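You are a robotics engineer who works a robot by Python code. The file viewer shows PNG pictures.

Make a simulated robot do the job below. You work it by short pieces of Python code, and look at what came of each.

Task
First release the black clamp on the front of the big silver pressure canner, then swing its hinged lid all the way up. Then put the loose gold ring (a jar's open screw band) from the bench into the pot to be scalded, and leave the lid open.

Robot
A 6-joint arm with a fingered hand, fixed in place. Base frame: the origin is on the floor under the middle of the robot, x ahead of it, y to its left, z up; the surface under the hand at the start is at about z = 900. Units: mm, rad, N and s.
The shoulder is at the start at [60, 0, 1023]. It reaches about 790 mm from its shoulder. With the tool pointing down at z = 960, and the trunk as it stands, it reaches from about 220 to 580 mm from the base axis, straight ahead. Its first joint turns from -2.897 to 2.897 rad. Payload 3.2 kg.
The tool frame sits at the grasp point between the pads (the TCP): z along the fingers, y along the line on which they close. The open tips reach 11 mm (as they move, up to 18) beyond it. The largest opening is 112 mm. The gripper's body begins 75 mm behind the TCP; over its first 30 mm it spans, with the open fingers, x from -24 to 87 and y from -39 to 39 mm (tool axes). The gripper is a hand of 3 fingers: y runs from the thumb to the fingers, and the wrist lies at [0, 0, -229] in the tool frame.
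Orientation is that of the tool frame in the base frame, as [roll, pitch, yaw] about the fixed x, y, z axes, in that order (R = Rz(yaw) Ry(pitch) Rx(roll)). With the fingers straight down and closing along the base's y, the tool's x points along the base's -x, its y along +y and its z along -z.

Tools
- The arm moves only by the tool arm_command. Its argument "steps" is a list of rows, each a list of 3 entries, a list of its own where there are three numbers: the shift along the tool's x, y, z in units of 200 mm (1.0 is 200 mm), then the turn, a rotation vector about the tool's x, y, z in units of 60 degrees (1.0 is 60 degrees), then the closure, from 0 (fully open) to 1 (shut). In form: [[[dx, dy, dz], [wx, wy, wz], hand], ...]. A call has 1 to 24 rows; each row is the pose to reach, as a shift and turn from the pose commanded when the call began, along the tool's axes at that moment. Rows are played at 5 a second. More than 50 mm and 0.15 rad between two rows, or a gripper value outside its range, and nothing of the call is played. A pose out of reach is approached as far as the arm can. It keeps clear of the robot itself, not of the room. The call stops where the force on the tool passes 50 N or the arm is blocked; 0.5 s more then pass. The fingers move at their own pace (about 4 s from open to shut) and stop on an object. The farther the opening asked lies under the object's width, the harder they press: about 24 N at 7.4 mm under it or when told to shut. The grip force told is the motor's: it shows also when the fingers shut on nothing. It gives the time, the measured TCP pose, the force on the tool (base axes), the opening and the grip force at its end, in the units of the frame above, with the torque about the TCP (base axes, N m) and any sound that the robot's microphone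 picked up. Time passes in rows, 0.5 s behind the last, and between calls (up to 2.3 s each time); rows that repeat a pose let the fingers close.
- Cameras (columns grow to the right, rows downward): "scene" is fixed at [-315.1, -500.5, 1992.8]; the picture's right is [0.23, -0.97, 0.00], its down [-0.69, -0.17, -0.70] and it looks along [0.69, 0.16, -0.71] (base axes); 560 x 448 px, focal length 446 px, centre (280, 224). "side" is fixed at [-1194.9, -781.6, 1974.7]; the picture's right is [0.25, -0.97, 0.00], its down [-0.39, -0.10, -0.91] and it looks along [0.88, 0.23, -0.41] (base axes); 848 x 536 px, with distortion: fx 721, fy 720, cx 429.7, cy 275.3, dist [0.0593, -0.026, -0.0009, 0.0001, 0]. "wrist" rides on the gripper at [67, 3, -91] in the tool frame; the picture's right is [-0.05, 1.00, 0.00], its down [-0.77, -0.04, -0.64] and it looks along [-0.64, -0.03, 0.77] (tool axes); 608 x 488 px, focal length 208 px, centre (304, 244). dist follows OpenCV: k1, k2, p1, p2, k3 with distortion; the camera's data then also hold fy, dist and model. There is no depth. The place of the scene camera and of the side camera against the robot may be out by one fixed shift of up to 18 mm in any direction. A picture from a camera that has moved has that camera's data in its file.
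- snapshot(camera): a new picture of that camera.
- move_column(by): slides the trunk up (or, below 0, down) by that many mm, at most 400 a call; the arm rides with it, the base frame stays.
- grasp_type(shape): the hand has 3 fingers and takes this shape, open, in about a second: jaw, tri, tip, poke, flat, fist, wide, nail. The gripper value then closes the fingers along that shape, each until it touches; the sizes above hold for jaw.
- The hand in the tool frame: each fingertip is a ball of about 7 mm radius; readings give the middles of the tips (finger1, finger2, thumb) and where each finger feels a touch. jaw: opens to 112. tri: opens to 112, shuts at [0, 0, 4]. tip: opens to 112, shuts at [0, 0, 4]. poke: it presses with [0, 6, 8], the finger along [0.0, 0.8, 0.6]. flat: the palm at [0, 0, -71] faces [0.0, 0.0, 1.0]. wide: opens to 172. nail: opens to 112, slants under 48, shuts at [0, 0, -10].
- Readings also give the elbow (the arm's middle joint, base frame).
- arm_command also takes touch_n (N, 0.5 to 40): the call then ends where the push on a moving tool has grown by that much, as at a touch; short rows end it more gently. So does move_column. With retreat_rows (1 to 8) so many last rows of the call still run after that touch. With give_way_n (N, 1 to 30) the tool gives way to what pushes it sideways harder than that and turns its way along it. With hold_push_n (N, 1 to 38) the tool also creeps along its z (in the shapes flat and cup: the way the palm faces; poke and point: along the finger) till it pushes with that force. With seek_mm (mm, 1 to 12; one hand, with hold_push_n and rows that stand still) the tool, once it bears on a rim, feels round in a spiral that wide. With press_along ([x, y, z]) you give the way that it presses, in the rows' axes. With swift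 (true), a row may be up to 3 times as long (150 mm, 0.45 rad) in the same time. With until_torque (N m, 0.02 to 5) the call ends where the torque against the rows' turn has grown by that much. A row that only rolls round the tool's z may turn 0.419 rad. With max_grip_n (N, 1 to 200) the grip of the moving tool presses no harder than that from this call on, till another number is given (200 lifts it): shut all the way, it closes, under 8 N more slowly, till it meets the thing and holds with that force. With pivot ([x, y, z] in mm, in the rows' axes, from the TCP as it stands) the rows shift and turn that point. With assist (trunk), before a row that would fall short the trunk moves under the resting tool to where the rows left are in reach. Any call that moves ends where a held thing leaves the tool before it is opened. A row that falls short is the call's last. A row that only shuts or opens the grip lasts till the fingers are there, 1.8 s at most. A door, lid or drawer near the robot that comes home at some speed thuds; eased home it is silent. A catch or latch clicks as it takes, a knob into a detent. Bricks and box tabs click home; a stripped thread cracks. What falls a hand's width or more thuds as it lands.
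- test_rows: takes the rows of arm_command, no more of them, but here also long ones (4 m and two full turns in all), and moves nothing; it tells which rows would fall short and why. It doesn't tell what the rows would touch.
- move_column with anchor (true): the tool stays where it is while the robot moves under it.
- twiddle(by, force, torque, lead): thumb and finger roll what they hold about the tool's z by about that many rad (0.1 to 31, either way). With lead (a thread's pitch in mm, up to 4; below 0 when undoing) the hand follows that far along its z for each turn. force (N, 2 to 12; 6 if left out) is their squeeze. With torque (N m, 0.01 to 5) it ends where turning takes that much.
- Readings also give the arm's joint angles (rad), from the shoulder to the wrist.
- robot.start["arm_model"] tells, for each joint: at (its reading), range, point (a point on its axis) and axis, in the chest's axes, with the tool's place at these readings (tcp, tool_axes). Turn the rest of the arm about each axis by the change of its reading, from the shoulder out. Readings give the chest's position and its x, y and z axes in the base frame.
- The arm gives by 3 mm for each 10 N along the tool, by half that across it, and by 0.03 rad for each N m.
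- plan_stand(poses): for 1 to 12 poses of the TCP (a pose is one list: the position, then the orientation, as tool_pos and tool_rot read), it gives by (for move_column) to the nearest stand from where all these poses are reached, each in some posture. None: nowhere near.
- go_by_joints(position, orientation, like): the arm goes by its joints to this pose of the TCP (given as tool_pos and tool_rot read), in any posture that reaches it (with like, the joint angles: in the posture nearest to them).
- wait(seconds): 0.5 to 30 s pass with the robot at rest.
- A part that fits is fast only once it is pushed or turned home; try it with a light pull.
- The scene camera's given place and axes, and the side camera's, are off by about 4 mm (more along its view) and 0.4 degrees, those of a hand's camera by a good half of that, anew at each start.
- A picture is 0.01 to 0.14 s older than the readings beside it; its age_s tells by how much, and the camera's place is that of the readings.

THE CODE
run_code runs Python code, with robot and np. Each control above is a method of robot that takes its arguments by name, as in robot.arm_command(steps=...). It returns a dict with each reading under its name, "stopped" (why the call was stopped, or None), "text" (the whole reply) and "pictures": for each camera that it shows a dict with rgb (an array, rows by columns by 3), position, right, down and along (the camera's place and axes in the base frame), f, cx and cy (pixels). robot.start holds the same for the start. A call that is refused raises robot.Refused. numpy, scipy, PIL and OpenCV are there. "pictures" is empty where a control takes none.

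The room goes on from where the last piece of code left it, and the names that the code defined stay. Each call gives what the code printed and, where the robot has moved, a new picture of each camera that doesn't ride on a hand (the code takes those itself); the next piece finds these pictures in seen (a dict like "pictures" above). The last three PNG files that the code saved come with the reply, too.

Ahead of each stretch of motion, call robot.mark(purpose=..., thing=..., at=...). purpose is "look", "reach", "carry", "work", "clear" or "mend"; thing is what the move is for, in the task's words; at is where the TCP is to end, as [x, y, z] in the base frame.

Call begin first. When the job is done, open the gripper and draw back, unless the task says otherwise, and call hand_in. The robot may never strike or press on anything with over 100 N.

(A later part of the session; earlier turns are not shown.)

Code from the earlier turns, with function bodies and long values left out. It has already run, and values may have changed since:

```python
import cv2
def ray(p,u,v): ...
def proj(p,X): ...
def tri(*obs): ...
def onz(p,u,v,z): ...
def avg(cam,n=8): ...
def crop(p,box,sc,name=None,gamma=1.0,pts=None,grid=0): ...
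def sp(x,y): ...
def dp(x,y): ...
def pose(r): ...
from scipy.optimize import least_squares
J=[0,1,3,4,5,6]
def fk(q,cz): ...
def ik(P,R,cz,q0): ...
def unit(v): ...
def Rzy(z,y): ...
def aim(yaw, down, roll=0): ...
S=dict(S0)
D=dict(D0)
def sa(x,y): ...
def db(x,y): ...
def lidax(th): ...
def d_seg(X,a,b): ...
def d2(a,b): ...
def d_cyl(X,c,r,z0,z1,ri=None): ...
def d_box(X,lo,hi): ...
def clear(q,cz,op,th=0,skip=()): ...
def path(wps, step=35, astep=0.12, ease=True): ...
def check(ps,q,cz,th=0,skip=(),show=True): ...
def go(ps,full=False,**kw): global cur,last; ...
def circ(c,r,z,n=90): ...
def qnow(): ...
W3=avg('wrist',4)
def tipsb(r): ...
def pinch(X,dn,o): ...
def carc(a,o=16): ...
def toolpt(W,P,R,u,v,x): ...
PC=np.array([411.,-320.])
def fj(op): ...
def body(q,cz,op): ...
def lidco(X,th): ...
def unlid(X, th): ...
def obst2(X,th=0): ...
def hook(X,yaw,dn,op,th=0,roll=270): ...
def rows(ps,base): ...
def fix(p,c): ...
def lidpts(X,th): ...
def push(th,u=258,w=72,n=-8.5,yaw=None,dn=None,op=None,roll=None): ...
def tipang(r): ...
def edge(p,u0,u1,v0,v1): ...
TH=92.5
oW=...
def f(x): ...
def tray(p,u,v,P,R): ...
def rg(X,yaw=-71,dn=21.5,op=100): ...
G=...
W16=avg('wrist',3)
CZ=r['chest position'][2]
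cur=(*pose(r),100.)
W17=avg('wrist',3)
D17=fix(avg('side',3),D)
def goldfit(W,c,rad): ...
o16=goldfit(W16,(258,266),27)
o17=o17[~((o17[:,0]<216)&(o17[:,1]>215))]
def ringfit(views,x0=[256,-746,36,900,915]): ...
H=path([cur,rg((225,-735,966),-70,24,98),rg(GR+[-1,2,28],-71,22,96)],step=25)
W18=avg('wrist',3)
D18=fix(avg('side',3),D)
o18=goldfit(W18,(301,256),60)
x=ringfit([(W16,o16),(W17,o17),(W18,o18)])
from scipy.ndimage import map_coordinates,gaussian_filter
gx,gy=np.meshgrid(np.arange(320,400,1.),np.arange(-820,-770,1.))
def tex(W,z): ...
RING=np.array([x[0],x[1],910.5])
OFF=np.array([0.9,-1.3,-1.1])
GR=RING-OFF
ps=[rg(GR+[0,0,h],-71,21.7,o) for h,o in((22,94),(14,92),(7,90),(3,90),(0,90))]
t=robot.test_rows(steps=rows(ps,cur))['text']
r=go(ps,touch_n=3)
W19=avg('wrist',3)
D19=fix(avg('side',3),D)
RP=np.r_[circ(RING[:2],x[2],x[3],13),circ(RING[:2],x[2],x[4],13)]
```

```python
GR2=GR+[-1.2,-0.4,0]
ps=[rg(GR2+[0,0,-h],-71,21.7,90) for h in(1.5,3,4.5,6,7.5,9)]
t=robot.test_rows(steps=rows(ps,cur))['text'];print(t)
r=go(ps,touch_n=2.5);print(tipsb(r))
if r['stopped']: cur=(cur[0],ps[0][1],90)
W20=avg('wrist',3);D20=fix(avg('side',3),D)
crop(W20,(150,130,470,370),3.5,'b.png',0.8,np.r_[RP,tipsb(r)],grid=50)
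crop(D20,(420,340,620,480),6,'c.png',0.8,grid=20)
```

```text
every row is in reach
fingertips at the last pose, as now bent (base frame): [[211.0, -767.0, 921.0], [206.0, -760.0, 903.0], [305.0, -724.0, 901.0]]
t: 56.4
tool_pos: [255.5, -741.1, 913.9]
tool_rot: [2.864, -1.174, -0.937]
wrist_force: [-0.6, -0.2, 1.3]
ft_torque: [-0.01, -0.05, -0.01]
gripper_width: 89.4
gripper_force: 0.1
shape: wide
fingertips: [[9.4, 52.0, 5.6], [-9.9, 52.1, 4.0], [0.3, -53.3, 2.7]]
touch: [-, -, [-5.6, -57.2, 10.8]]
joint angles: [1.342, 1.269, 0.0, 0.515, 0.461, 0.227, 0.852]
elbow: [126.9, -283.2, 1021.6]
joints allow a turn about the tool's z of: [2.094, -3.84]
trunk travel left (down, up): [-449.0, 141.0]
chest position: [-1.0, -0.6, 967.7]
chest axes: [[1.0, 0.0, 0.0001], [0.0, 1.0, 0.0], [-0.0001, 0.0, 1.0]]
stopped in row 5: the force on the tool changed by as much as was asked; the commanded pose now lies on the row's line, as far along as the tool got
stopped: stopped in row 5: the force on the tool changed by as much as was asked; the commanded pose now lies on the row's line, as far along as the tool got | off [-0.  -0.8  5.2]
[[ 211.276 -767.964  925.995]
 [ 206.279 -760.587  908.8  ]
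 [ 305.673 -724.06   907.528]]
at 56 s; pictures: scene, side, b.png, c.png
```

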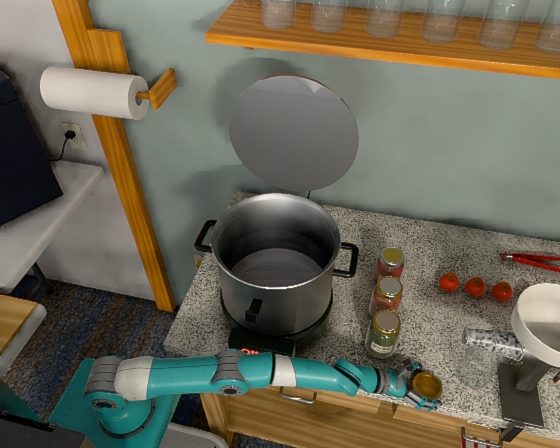

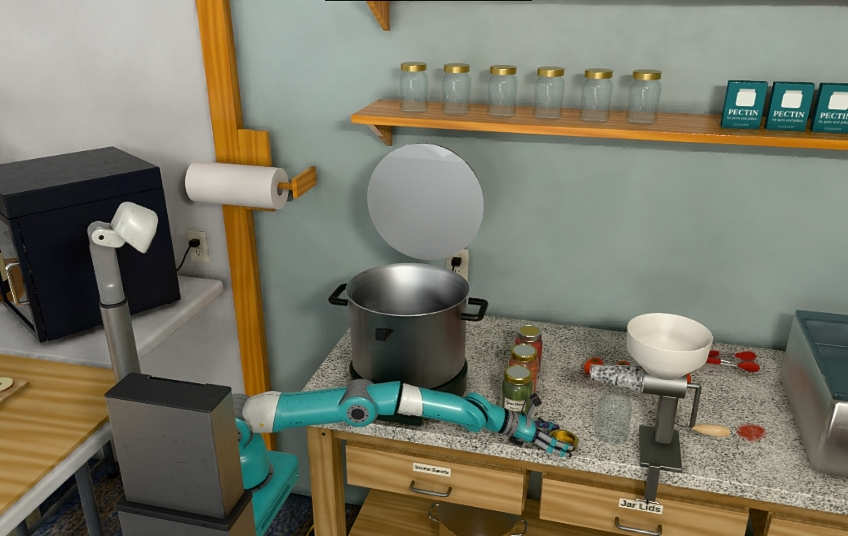

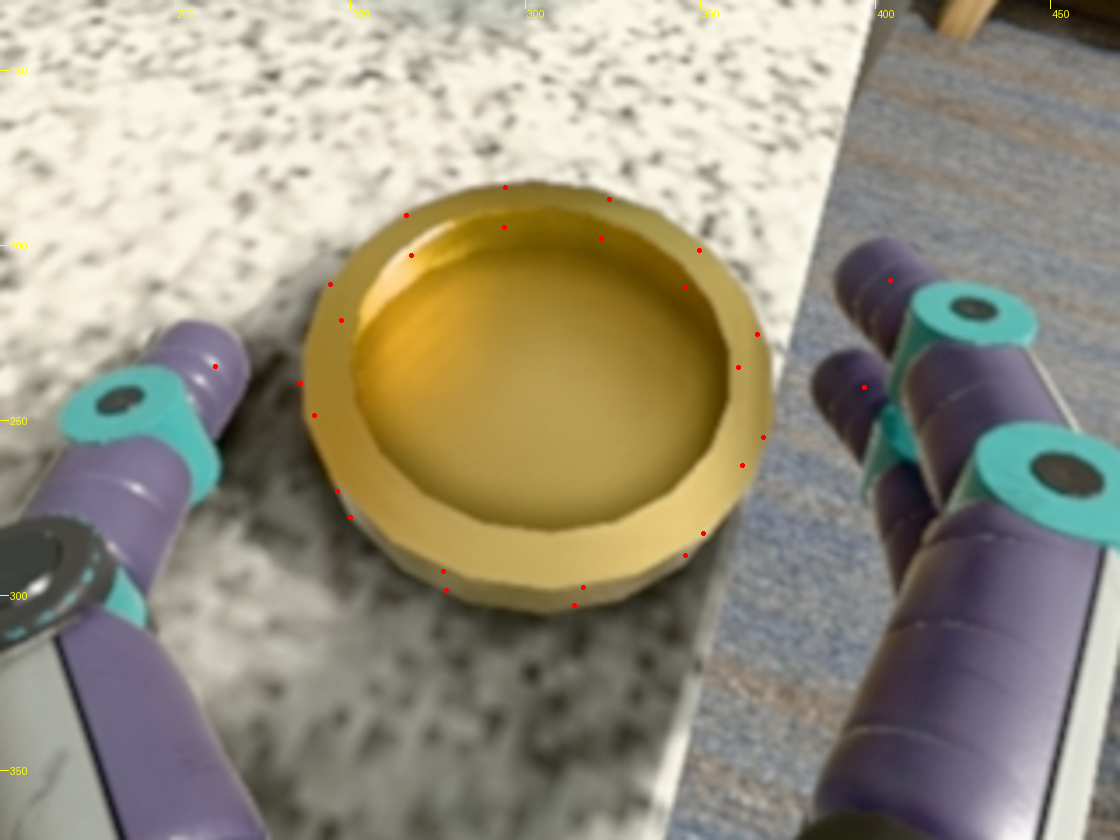

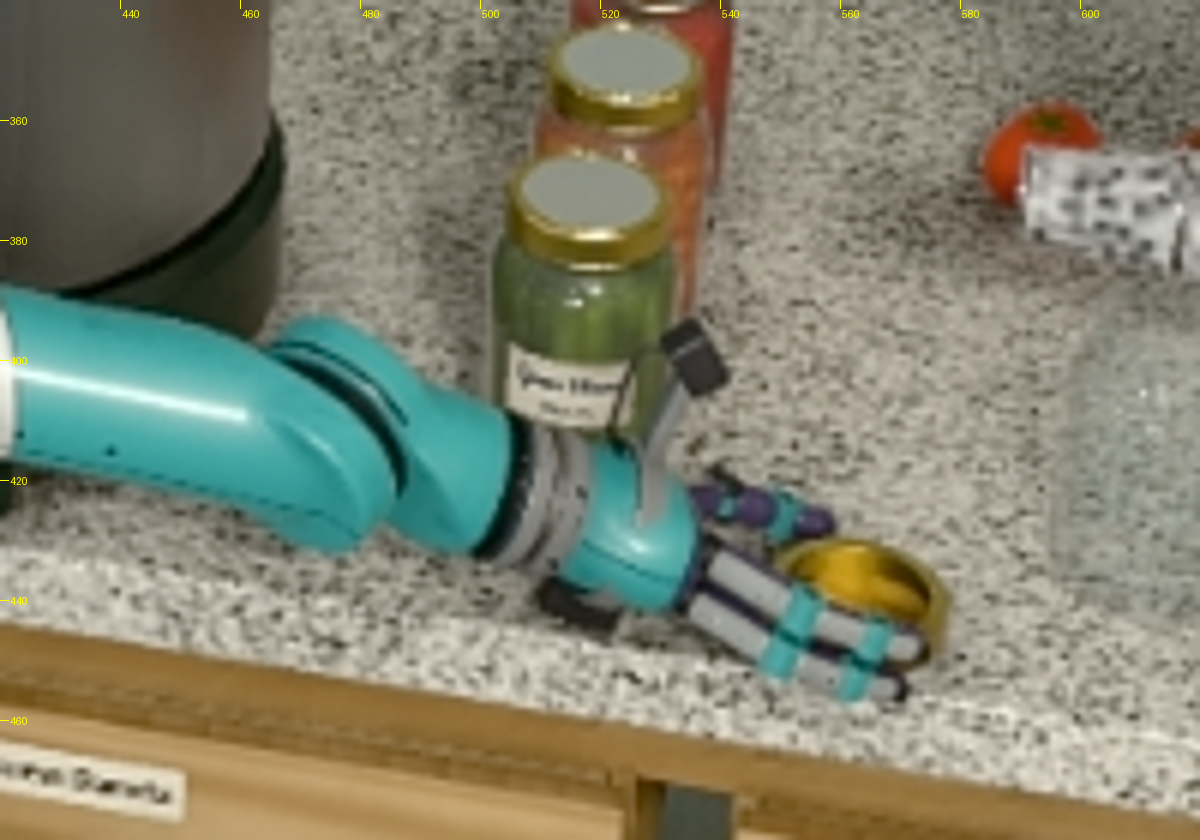

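```python
Pg=cur[0]+[0,0,1.3]
r=go([(Pg,cur[1],84),(Pg,cur[1],62)],max_grip_n=14);print(tipsb(r))
W21=avg('wrist',3);D21=fix(avg('side',3),D)
crop(W21,(150,130,470,370),3.5,'b.png',0.8,np.r_[RP,tipsb(r)],grid=50)
crop(D21,(420,340,620,480),6,'c.png',0.8,grid=20)
```

```text
t: 58.5
tool_pos: [256.2, -741.5, 914.4]
tool_rot: [2.858, -1.171, -0.933]
wrist_force: [0.1, 0.1, 0.1]
ft_torque: [0.02, 0.0, -0.02]
gripper_width: 56.9
gripper_force: 3.5
shape: wide
fingertips: [[10.0, 26.5, 3.9], [-9.8, 42.1, 4.3], [-0.3, -36.0, 3.5]]
touch: [-, [-9.1, 36.9, 4.1], [-0.2, -32.0, 3.9]]
joint angles: [1.34, 1.267, 0.0, 0.513, 0.445, 0.229, 0.862]
elbow: [128.9, -283.0, 1024.5]
joints allow a turn about the tool's z of: [2.094, -3.84]
trunk travel left (down, up): [-449.0, 141.0]
chest position: [-0.9, -0.7, 967.7]
chest axes: [[1.0, 0.0, 0.0], [0.0, 1.0, 0.0001], [0.0, -0.0001, 1.0]]
stopped: None | off [ 0.7 -0.4 -0.8]
[[ 235.188 -757.709  925.04 ]
 [ 216.293 -757.555  908.351]
 [ 290.479 -731.351  908.895]]
at 58 s; pictures: scene, side, b.png, c.png
```

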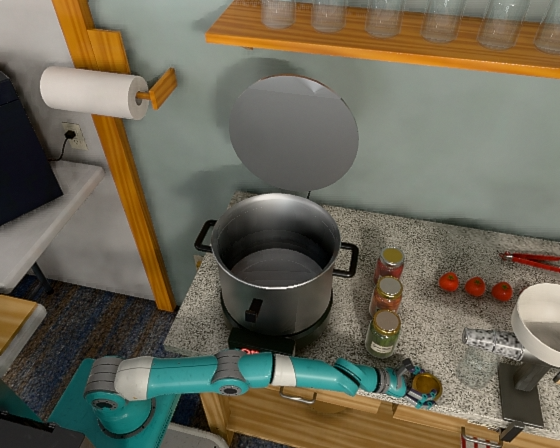

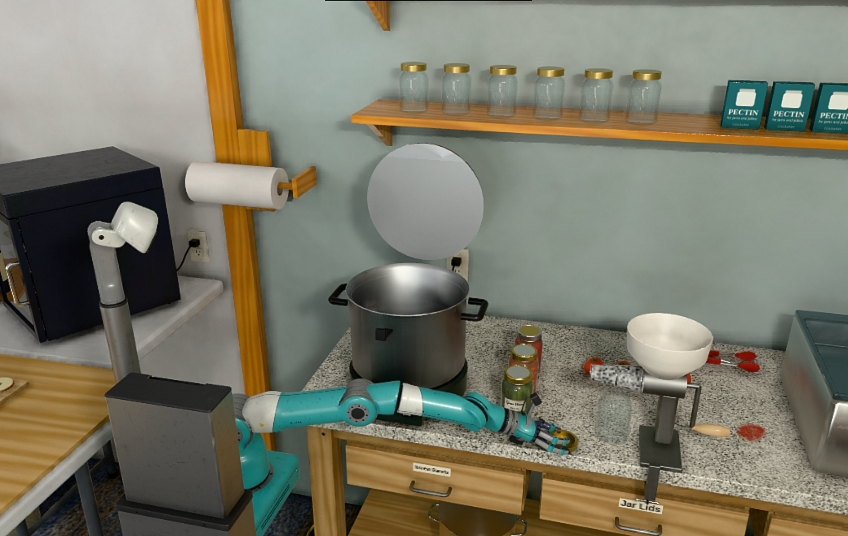

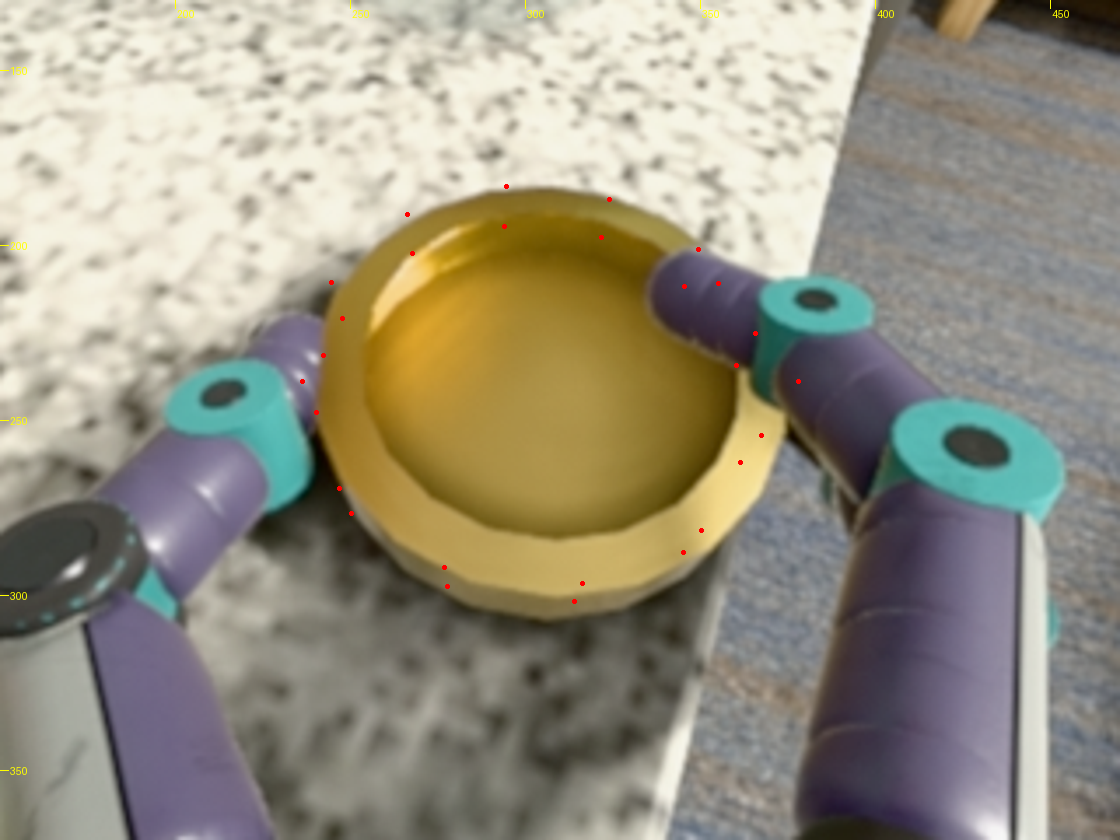

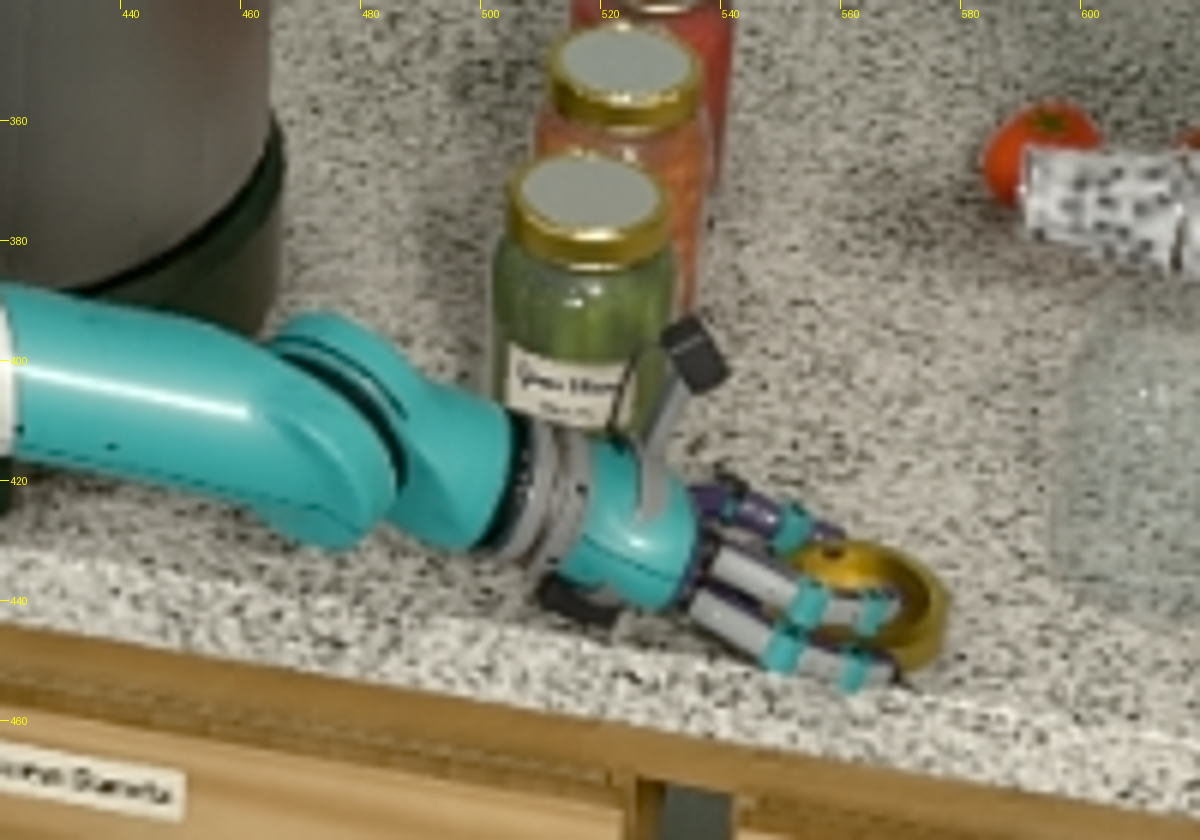

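```python
r=go([(Pg,cur[1],0)],max_grip_n=12);print(tipsb(r))
W22=avg('wrist',3)
crop(W22,(150,130,470,370),3.5,'b.png',0.8,np.r_[RP,tipsb(r)],grid=50)
# explore poses in the pot
def body2(q,cz,op): return clear(q,cz,op,TH)
dirp=unit([411-60,-320,0]);yawp=np.degrees(np.arctan2(dirp[1],dirp[0]))
for dn in (55,60,65,70):
    for off in (40,60,80):
        p=rg(np.r_[PC,1000]+dirp*off,yawp,dn,90);q,e=ik(p[0],p[1],1105.7,np.array([0.75,0.5,0,1.4,0,0.6,1.4]))
        print(dn,off,np.round(q[J],2),round(e,1),clear(q,1105.7,90,TH))
```

```text
t: 59.3
tool_pos: [256.2, -741.5, 914.4]
tool_rot: [2.858, -1.171, -0.933]
wrist_force: [0.4, -0.6, 0.1]
mean force: [-0.06, -0.14, -0.05]
ft_torque: [0.01, -0.01, 0.01]
gripper_width: 54.8
gripper_force: 12.2
shape: wide
fingertips: [[9.7, 22.1, 2.8], [-9.4, 40.6, 4.2], [0.1, -36.4, 3.1]]
touch: [-, [-9.2, 37.3, 3.8], [0.1, -31.6, 3.7]]
joint angles: [1.34, 1.267, 0.0, 0.513, 0.445, 0.229, 0.862]
elbow: [128.9, -283.0, 1024.5]
joints allow a turn about the tool's z of: [2.094, -3.84]
trunk travel left (down, up): [-449.0, 141.0]
chest position: [-0.9, -0.7, 967.7]
chest axes: [[1.0, 0.0, 0.0], [0.0, 1.0, 0.0001], [0.0, -0.0001, 1.0]]
stopped: None | off [ 0.7 -0.4 -0.8]
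[[ 238.855 -755.046  924.696]
 [ 217.743 -757.046  908.594]
 [ 290.821 -730.98   909.369]]
55 40 [ 0.74  0.5   1.83 -0.07  0.23  1.41] 0.0 [(-8, 'pot', 'fore'), (39, 'hL', 'fore'), (60, 'clamp', 'fore')]
55 60 [ 0.74  0.56  1.73 -0.08  0.28  1.4 ] 0.0 [(2, 'pot', 'fore'), (49, 'hL', 'fore'), (65, 'clamp', 'fore')]
55 80 [ 0.74  0.62  1.62 -0.09  0.34  1.38] 0.0 [(12, 'pot', 'fore'), (57, 'hL', 'fore'), (70, 'clamp', 'fore')]
60 40 [ 0.74  0.53  1.73 -0.11  0.41  1.36] 0.0 [(7, 'pot', 'fore'), (52, 'hL', 'fore'), (67, 'clamp', 'fore')]
60 60 [ 0.74  0.59  1.62 -0.12  0.47  1.34] 0.0 [(18, 'pot', 'fore'), (61, 'hL', 'fore'), (72, 'clamp', 'fore')]
60 80 [ 0.74  0.65  1.51 -0.14  0.53  1.33] 0.0 [(25, 'pot', 'fore'), (66, 'hR', 'cam'), (69, 'hL', 'fore')]
65 40 [ 0.74  0.57  1.62 -0.16  0.6   1.31] 0.0 [(22, 'pot', 'fore'), (65, 'hL', 'fore'), (74, 'clamp', 'fore')]
65 60 [ 0.74  0.63  1.51 -0.17  0.66  1.29] 0.0 [(28, 'pot', 'thumb'), (69, 'hR', 'cam'), (73, 'hL', 'fore')]
65 80 [ 0.74  0.7   1.38 -0.19  0.72  1.27] 0.0 [(16, 'pot', 'cam'), (62, 'hR', 'cam'), (80, 'hL', 'fore')]
70 40 [ 0.74  0.62  1.5  -0.2   0.78  1.26] 0.0 [(28, 'pot', 'thumb'), (74, 'hR', 'cam'), (77, 'hL', 'fore')]
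70 60 [ 0.74  0.68  1.38 -0.22  0.85  1.24] 0.0 [(25, 'pot', 'cam'), (66, 'hR', 'cam'), (84, 'hL', 'fore')]
70 80 [ 0.74  0.76  1.24 -0.25  0.92  1.22] 0.0 [(5, 'pot', 'cam'), (61, 'hR', 'cam'), (87, 'lid', 'cam')]
at 59 s; pictures: scene, side, b.png
```

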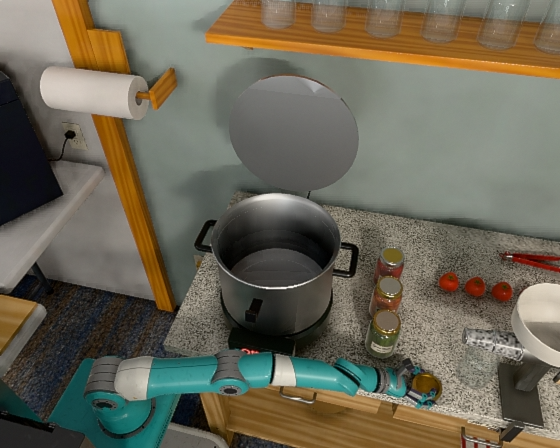

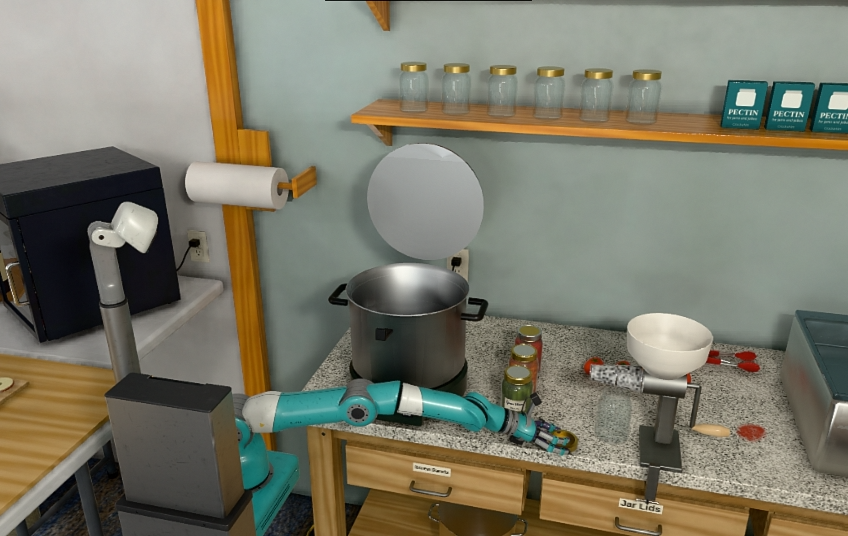

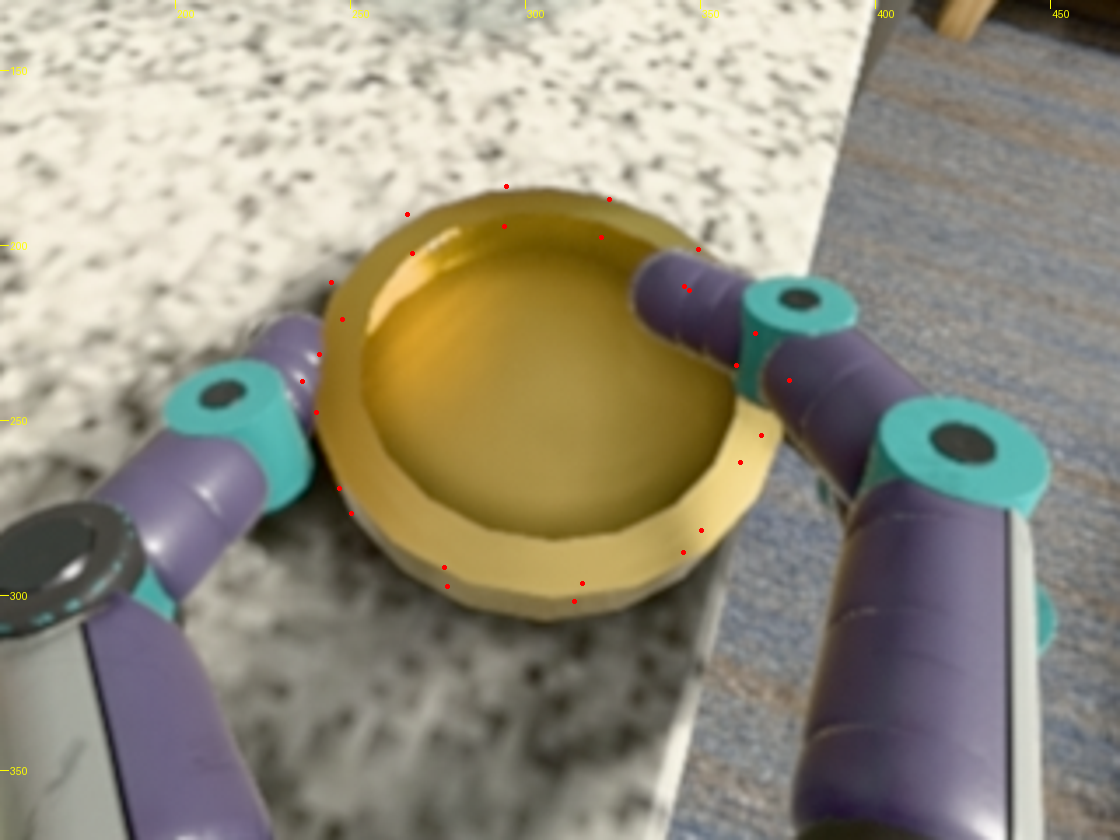

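```python
DEST=np.r_[PC,1000]+dirp*62
robot.mark(purpose='carry',thing='gold ring',at=rg(DEST,yawp,63)[0].tolist())
r=go([(Pg+[-0.02*h,0.08*h,h],cur[1],0) for h in(4,12,24,36,44)]);print(tipsb(r))
W23=avg('wrist',3);D23=fix(avg('side',3),D)
crop(W23,(150,130,470,370),3.5,'b.png',0.8,tipsb(r),grid=50)
crop(D23,(420,340,620,480),6,'c.png',0.8,grid=20)
K1=path([cur,rg((220,-728,985),-70,25,0),rg((180,-705,1015),-68,30,0)],step=25)
def chk(ps,q,cz): return check([(p[0],p[1],75) for p in ps],q,cz,TH)
qK=chk(K1,qnow(),CZ)
for dz in (35,70,105,138): print(dz,clear(qK,CZ+dz,75,TH))
K1b=(K1[-1][0]+[0,0,138],K1[-1][1],0)
def K2f(st): return path([st,rg((205,-620,1235),-63,38,0),rg((300,-490,1265),-54,48,0),rg((395,-375,1245),-46,58,0),rg(np.r_[PC,1170]+dirp*25,yawp,63,0),rg(np.r_[PC,1045]+dirp*57,yawp,63,0)],step=36)
K2=K2f(K1b);q=chk(K2,qK,1105.7)
```

```text
t: 60.8
tool_pos: [255.0, -738.4, 959.2]
tool_rot: [2.859, -1.168, -0.934]
wrist_force: [0.2, 0.2, 0.1]
ft_torque: [-0.02, 0.02, -0.01]
gripper_width: 54.8
gripper_force: 11.9
shape: wide
fingertips: [[10.2, 20.7, 2.9], [-9.4, 40.6, 4.2], [0.1, -36.4, 3.1]]
touch: [-, [-9.3, 36.7, 4.5], [-0.5, -31.8, 3.2]]
joint angles: [1.34, 1.199, 0.0, 0.49, 0.262, 0.326, 1.002]
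elbow: [127.1, -279.9, 1045.0]
joints allow a turn about the tool's z of: [1.92, -4.014]
trunk travel left (down, up): [-449.0, 141.0]
chest position: [-0.9, -0.8, 967.7]
chest axes: [[1.0, 0.0, 0.0], [0.0, 1.0, 0.0002], [0.0, -0.0002, 1.0]]
stopped: None | off [ 0.4 -0.8  0. ]
[[ 239.11  -751.707  969.755]
 [ 216.533 -753.928  953.409]
 [ 289.614 -727.869  954.146]]
0 [ 250. -736.  964.] [1.35 1.17 0.54 0.33 0.31 0.94] err 0.0 [(33, 'jars', 'thumb'), (40, 'clamp', 'fore'), (51, 'bench', 'box')]
1 [ 239. -733.  974.] [1.37 1.13 0.57 0.34 0.35 0.9 ] err 0.0 [(33, 'clamp', 'fore'), (40, 'jars', 'thumb'), (61, 'bench', 'thumb')]
2 [ 225. -728.  987.] [1.4  1.08 0.61 0.36 0.41 0.84] err 0.0 [(28, 'clamp', 'fore'), (49, 'jars', 'thumb'), (74, 'bench', 'thumb')]
3 [ 211. -722.  999.] [1.42 1.03 0.63 0.36 0.48 0.79] err 0.0 [(28, 'clamp', 'fore'), (60, 'jars', 'thumb'), (86, 'bench', 'thumb')]
4 [ 196. -714. 1010.] [1.45 0.99 0.66 0.35 0.55 0.75] err 0.0 [(32, 'clamp', 'fore'), (71, 'jars', 'thumb'), (97, 'bench', 'thumb')]
5 [ 185. -707. 1018.] [1.47 0.95 0.68 0.35 0.61 0.71] err 0.0 [(38, 'clamp', 'fore'), (79, 'jars', 'thumb'), (105, 'bench', 'thumb')]
6 [ 180. -704. 1021.] [1.48 0.94 0.69 0.34 0.63 0.7 ] err 0.0 [(41, 'clamp', 'fore'), (82, 'jars', 'thumb'), (108, 'bench', 'thumb')]
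35 [(40, 'clamp', 'fore'), (86, 'jars', 'thumb'), (115, 'pot', 'fore')]
70 [(41, 'clamp', 'fore'), (101, 'jars', 'thumb'), (115, 'pot', 'fore')]
105 [(50, 'clamp', 'fore'), (119, 'pot', 'upper'), (122, 'jars', 'thumb')]
138 [(65, 'clamp', 'upper'), (127, 'pot', 'upper'), (146, 'jars', 'thumb')]
0 [ 181. -696. 1170.] [1.48 0.9  0.71 0.32 0.67 0.7 ] err 0.0 [(73, 'clamp', 'upper'), (132, 'pot', 'upper'), (152, 'jars', 'thumb')]
1 [ 184. -679. 1192.] [1.48 0.83 0.73 0.26 0.75 0.72] err 0.0 [(88, 'clamp', 'upper'), (141, 'pot', 'upper'), (166, 'jars', 'thumb')]
2 [ 192. -655. 1217.] [1.46 0.76 0.76 0.18 0.85 0.73] err 0.0 [(105, 'clamp', 'upper'), (151, 'pot', 'upper'), (173, 'hR', 'thumb')]
3 [ 201. -630. 1236.] [1.44 0.68 0.79 0.12 0.94 0.74] err 0.0 [(122, 'clamp', 'upper'), (159, 'pot', 'upper'), (163, 'hR', 'thumb')]
4 [ 213. -605. 1247.] [1.42 0.61 0.86 0.08 0.99 0.74] err 0.0 [(140, 'clamp', 'upper'), (143, 'pot', 'thumb'), (148, 'hR', 'thumb')]
5 [ 230. -578. 1256.] [1.38 0.54 0.92 0.04 1.04 0.75] err 0.0 [(121, 'pot', 'thumb'), (133, 'hR', 'thumb'), (156, 'clamp', 'upper')]
6 [ 251. -551. 1264.] [ 1.32  0.48  0.96 -0.02  1.09  0.78] err 0.0 [(98, 'pot', 'thumb'), (120, 'hR', 'thumb'), (165, 'clamp', 'box')]
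7 [ 274. -523. 1269.] [ 1.26  0.43  1.   -0.08  1.14  0.81] err 0.0 [(78, 'pot', 'thumb'), (112, 'hR', 'thumb'), (153, 'clamp', 'box')]
8 [ 296. -496. 1271.] [ 1.19  0.39  1.02 -0.13  1.18  0.85] err 0.0 [(68, 'pot', 'thumb'), (106, 'hR', 'thumb'), (141, 'clamp', 'box')]
9 [ 318. -469. 1271.] [ 1.12  0.36  1.05 -0.19  1.22  0.88] err 0.0 [(66, 'pot', 'thumb'), (103, 'hR', 'thumb'), (132, 'clamp', 'box')]
10 [ 341. -441. 1268.] [ 1.04  0.34  1.08 -0.24  1.26  0.93] err 0.0 [(68, 'pot', 'fing'), (109, 'hR', 'thumb'), (127, 'clamp', 'box')]
11 [ 365. -413. 1263.] [ 0.96  0.32  1.1  -0.3   1.3   0.98] err 0.0 [(58, 'pot', 'fing'), (102, 'hR', 'fing'), (128, 'clamp', 'box')]
12 [ 386. -389. 1256.] [ 0.89  0.33  1.1  -0.34  1.34  1.01] err 0.0 [(58, 'pot', 'fing'), (98, 'hR', 'fing'), (135, 'clamp', 'box')]
13 [ 403. -369. 1246.] [ 0.83  0.34  1.11 -0.36  1.36  1.03] err 0.0 [(66, 'pot', 'fing'), (97, 'hR', 'fing'), (135, 'lid', 'thumb')]
14 [ 417. -351. 1220.] [ 0.78  0.33  1.2  -0.36  1.29  1.09] err 0.0 [(71, 'pot', 'fing'), (92, 'hR', 'fing'), (120, 'lid', 'thumb')]
15 [ 429. -339. 1186.] [ 0.74  0.34  1.3  -0.33  1.19  1.14] err 0.0 [(76, 'pot', 'fing'), (87, 'hR', 'fing'), (110, 'lid', 'thumb')]
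16 [ 438. -338. 1155.] [ 0.73  0.37  1.37 -0.3   1.09  1.18] err 0.0 [(76, 'pot', 'fing'), (78, 'hR', 'fing'), (100, 'lid', 'cam')]
17 [ 445. -340. 1123.] [ 0.72  0.41  1.44 -0.27  0.96  1.23] err 0.0 [(73, 'pot', 'fing'), (77, 'hR', 'fing'), (91, 'lid', 'cam')]
18 [ 451. -346. 1089.] [ 0.72  0.46  1.48 -0.24  0.85  1.26] err 0.0 [(59, 'pot', 'cam'), (80, 'hR', 'fing'), (83, 'lid', 'cam')]
19 [ 454. -354. 1063.] [ 0.73  0.51  1.5  -0.21  0.77  1.27] err 0.0 [(48, 'pot', 'cam'), (81, 'lid', 'cam'), (82, 'hR', 'fing')]
20 [ 455. -360. 1051.] [ 0.74  0.54  1.5  -0.19  0.73  1.27] err 0.0 [(44, 'pot', 'cam'), (74, 'hR', 'cam'), (82, 'lid', 'cam')]
at 61 s; pictures: scene, side, b.png, c.png
```

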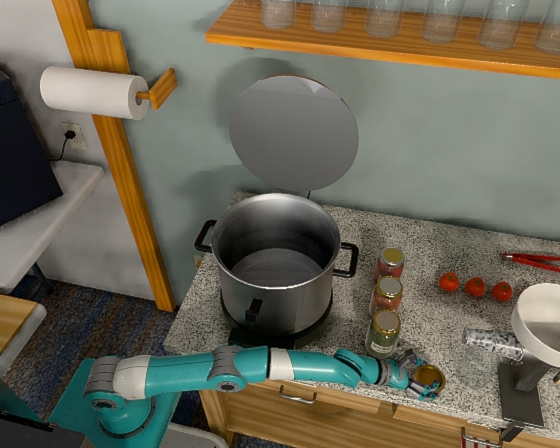

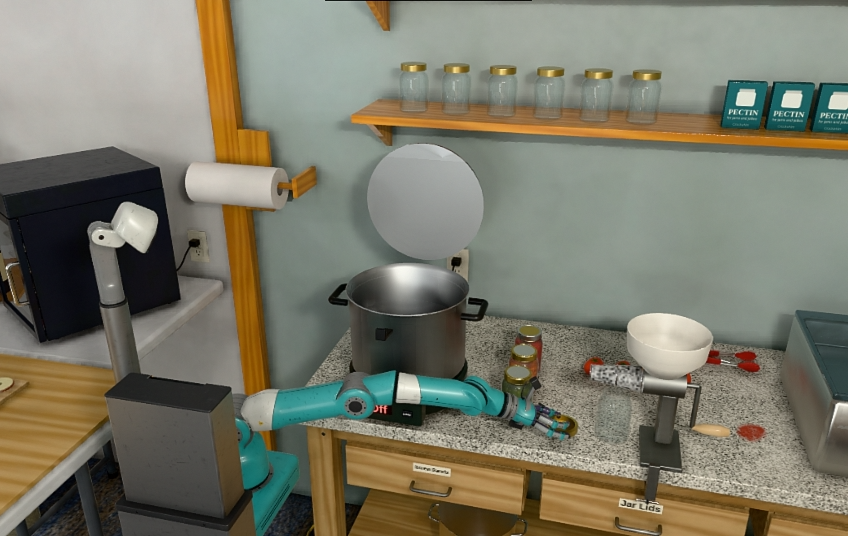

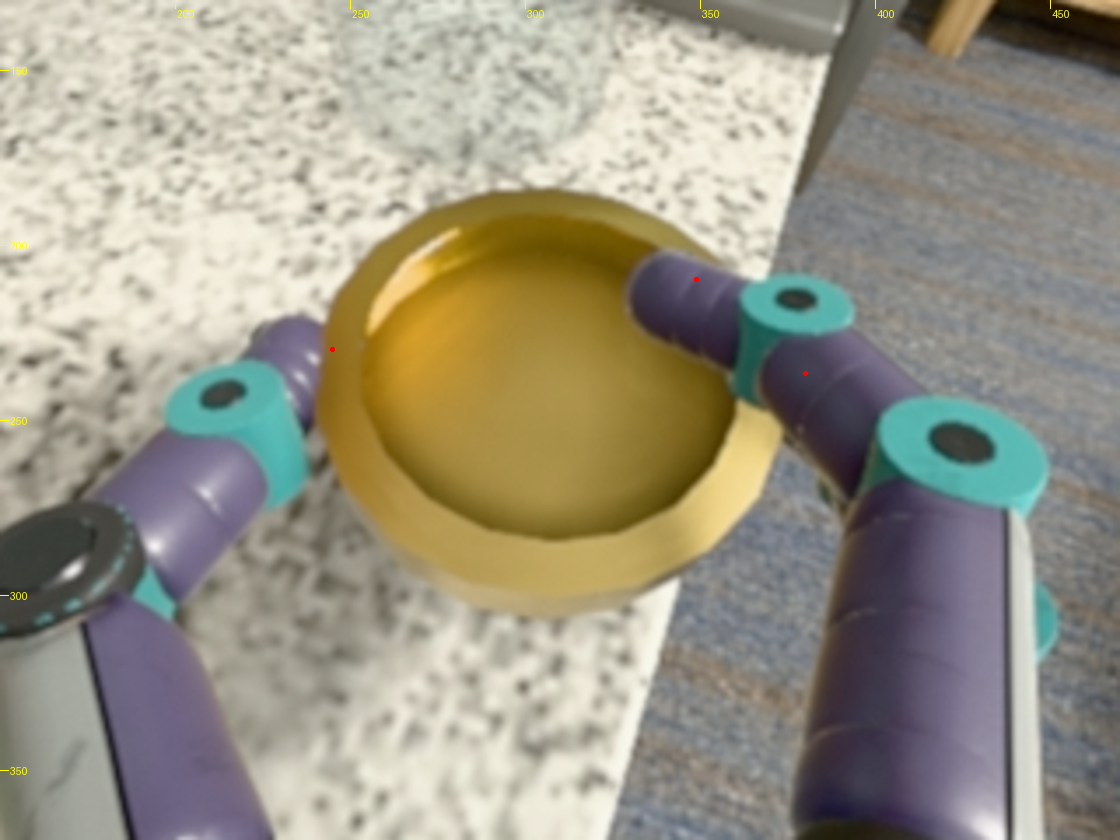

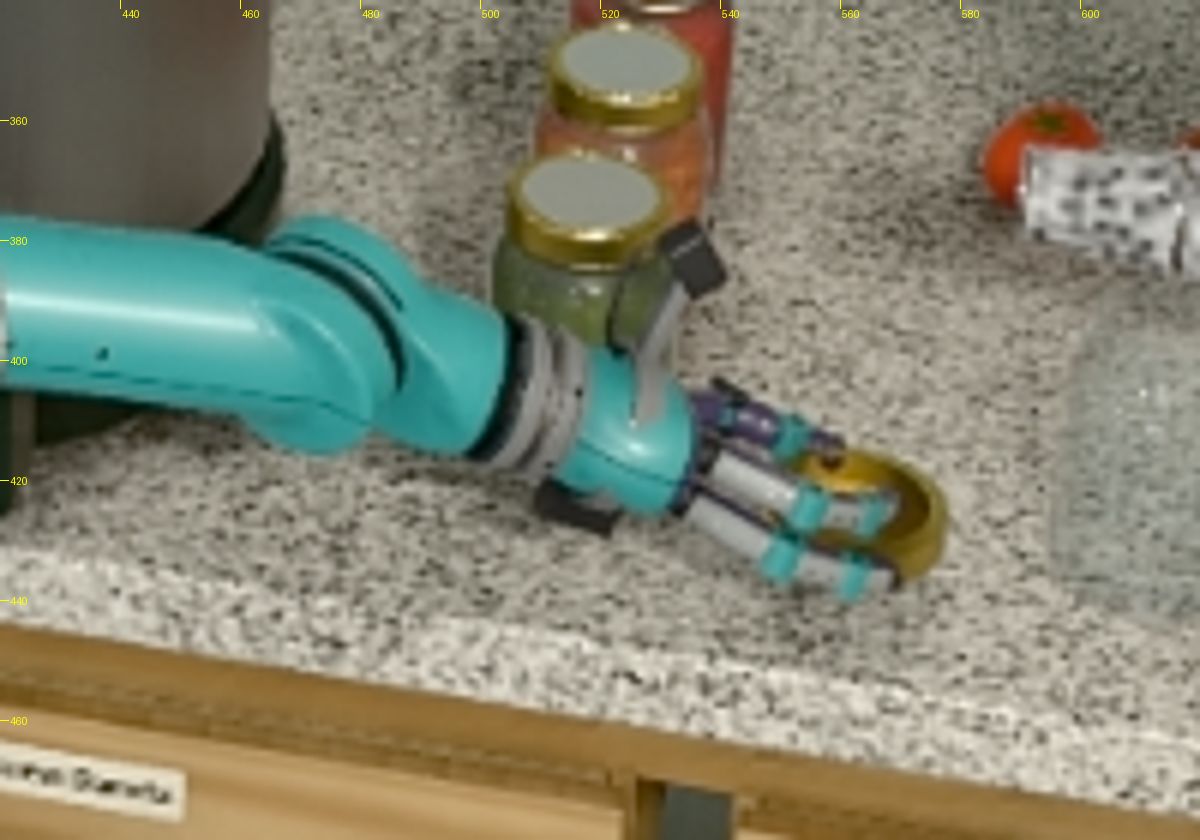

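```python
r=go(K1);assert not r['stopped'] and r['gripper_force']>6
r=robot.move_column(by=138);print(r['text']);last=r;assert not r['stopped'] and r['gripper_force']>6
CZ=r['chest position'][2];cur=(cur[0]+[0,0,138],cur[1],0);print(pose(r)[0]-cur[0])
K2=K2f(cur)
t=robot.test_rows(steps=rows(K2,cur))['text'];print(t,K2[-1][0]+K2[-1][1]@np.array(r['fingertips'][2]));assert t.startswith('every')
r=go(K2);print(tipsb(r))
W24=avg('wrist',3);D24=fix(avg('side',3),D);S24=fix(avg('scene',3),S)
crop(W24,(0,0,608,488),2,'a.png',0.8,circ(PC,147,970,40),grid=50)
crop(S24,(130,160,370,350),5,'b.png',0.7,grid=20)
crop(D24,(260,220,500,410),5,'c.png',0.7,grid=20)
```

```text
t: 62.5
tool_pos: [180.3, -705.3, 1020.2]
tool_rot: [2.94, -1.033, -0.955]
wrist_force: [-0.1, 0.6, -0.5]
ft_torque: [-0.02, -0.02, 0.02]
gripper_width: 54.8
gripper_force: 11.7
shape: wide
fingertips: [[10.2, 20.7, 2.9], [-9.4, 40.6, 4.2], [0.1, -36.4, 3.1]]
touch: [-, [-8.6, 36.9, 4.1], [0.0, -32.4, 4.3]]
joint angles: [1.48, 0.948, 0.0, 0.66, 0.318, 0.653, 0.714]
elbow: [82.2, -259.5, 1110.1]
joints allow a turn about the tool's z of: [2.269, -3.665]
trunk travel left (down, up): [-449.0, 141.0]
chest position: [-1.0, -0.8, 967.7]
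chest axes: [[1.0, 0.0, 0.0001], [0.0, 1.0, 0.0003], [-0.0001, -0.0003, 1.0]]
stopped: None | off [ 0.1 -1.4 -1.1]
t: 64.7
tool_pos: [180.3, -702.7, 1157.7]
tool_rot: [2.94, -1.033, -0.957]
wrist_force: [-0.5, 0.4, 0.0]
ft_torque: [0.01, -0.02, 0.02]
gripper_width: 54.8
gripper_force: 12.5
shape: wide
fingertips: [[10.2, 20.7, 2.9], [-9.4, 40.6, 4.2], [0.1, -36.4, 3.1]]
touch: [-, [-9.1, 37.9, 4.0], [0.1, -31.5, 4.1]]
joint angles: [1.48, 0.946, 0.0, 0.663, 0.319, 0.651, 0.714]
elbow: [83.7, -258.2, 1251.3]
trunk travel left (down, up): [-587.0, 3.0]
chest position: [0.3, -0.8, 1104.1]
chest axes: [[1.0, 0.0, 0.0], [0.0, 1.0, 0.0001], [0.0, -0.0001, 1.0]]
[ 0.135  1.175 -1.601]
every row is in reach
fingertips at the last pose, as now bent (base frame): [[453.0, -383.0, 1053.0], [427.0, -389.0, 1044.0], [480.0, -331.0, 1045.0]] [ 478.157 -331.502 1046.203]
t: 69.3
tool_pos: [456.1, -358.5, 1050.5]
tool_rot: [3.079, -0.464, -0.614]
wrist_force: [0.9, 0.3, 0.0]
ft_torque: [-0.01, 0.0, -0.02]
gripper_width: 54.4
gripper_force: 11.4
shape: wide
fingertips: [[10.2, 20.7, 2.9], [-9.4, 40.6, 4.2], [0.1, -36.4, 3.1]]
touch: [-, [-9.1, 37.8, 3.7], [-0.1, -31.7, 3.8]]
joint angles: [0.733, 0.546, 0.0, 1.482, -0.208, 0.75, 1.281]
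elbow: [196.8, -124.2, 1335.7]
joints allow a turn about the tool's z of: [1.745, -4.189]
trunk travel left (down, up): [-587.0, 3.0]
chest position: [0.2, -0.6, 1104.1]
chest axes: [[1.0, 0.0, 0.0001], [0.0, 1.0, -0.0001], [-0.0001, 0.0001, 1.0]]
stopped: None | off [ 0.7  1.2 -0.3]
[[ 452.133 -381.202 1053.634]
 [ 426.337 -387.417 1044.816]
 [ 478.956 -330.402 1045.742]]
at 69 s; pictures: scene, side, a.png, b.png, c.png
```

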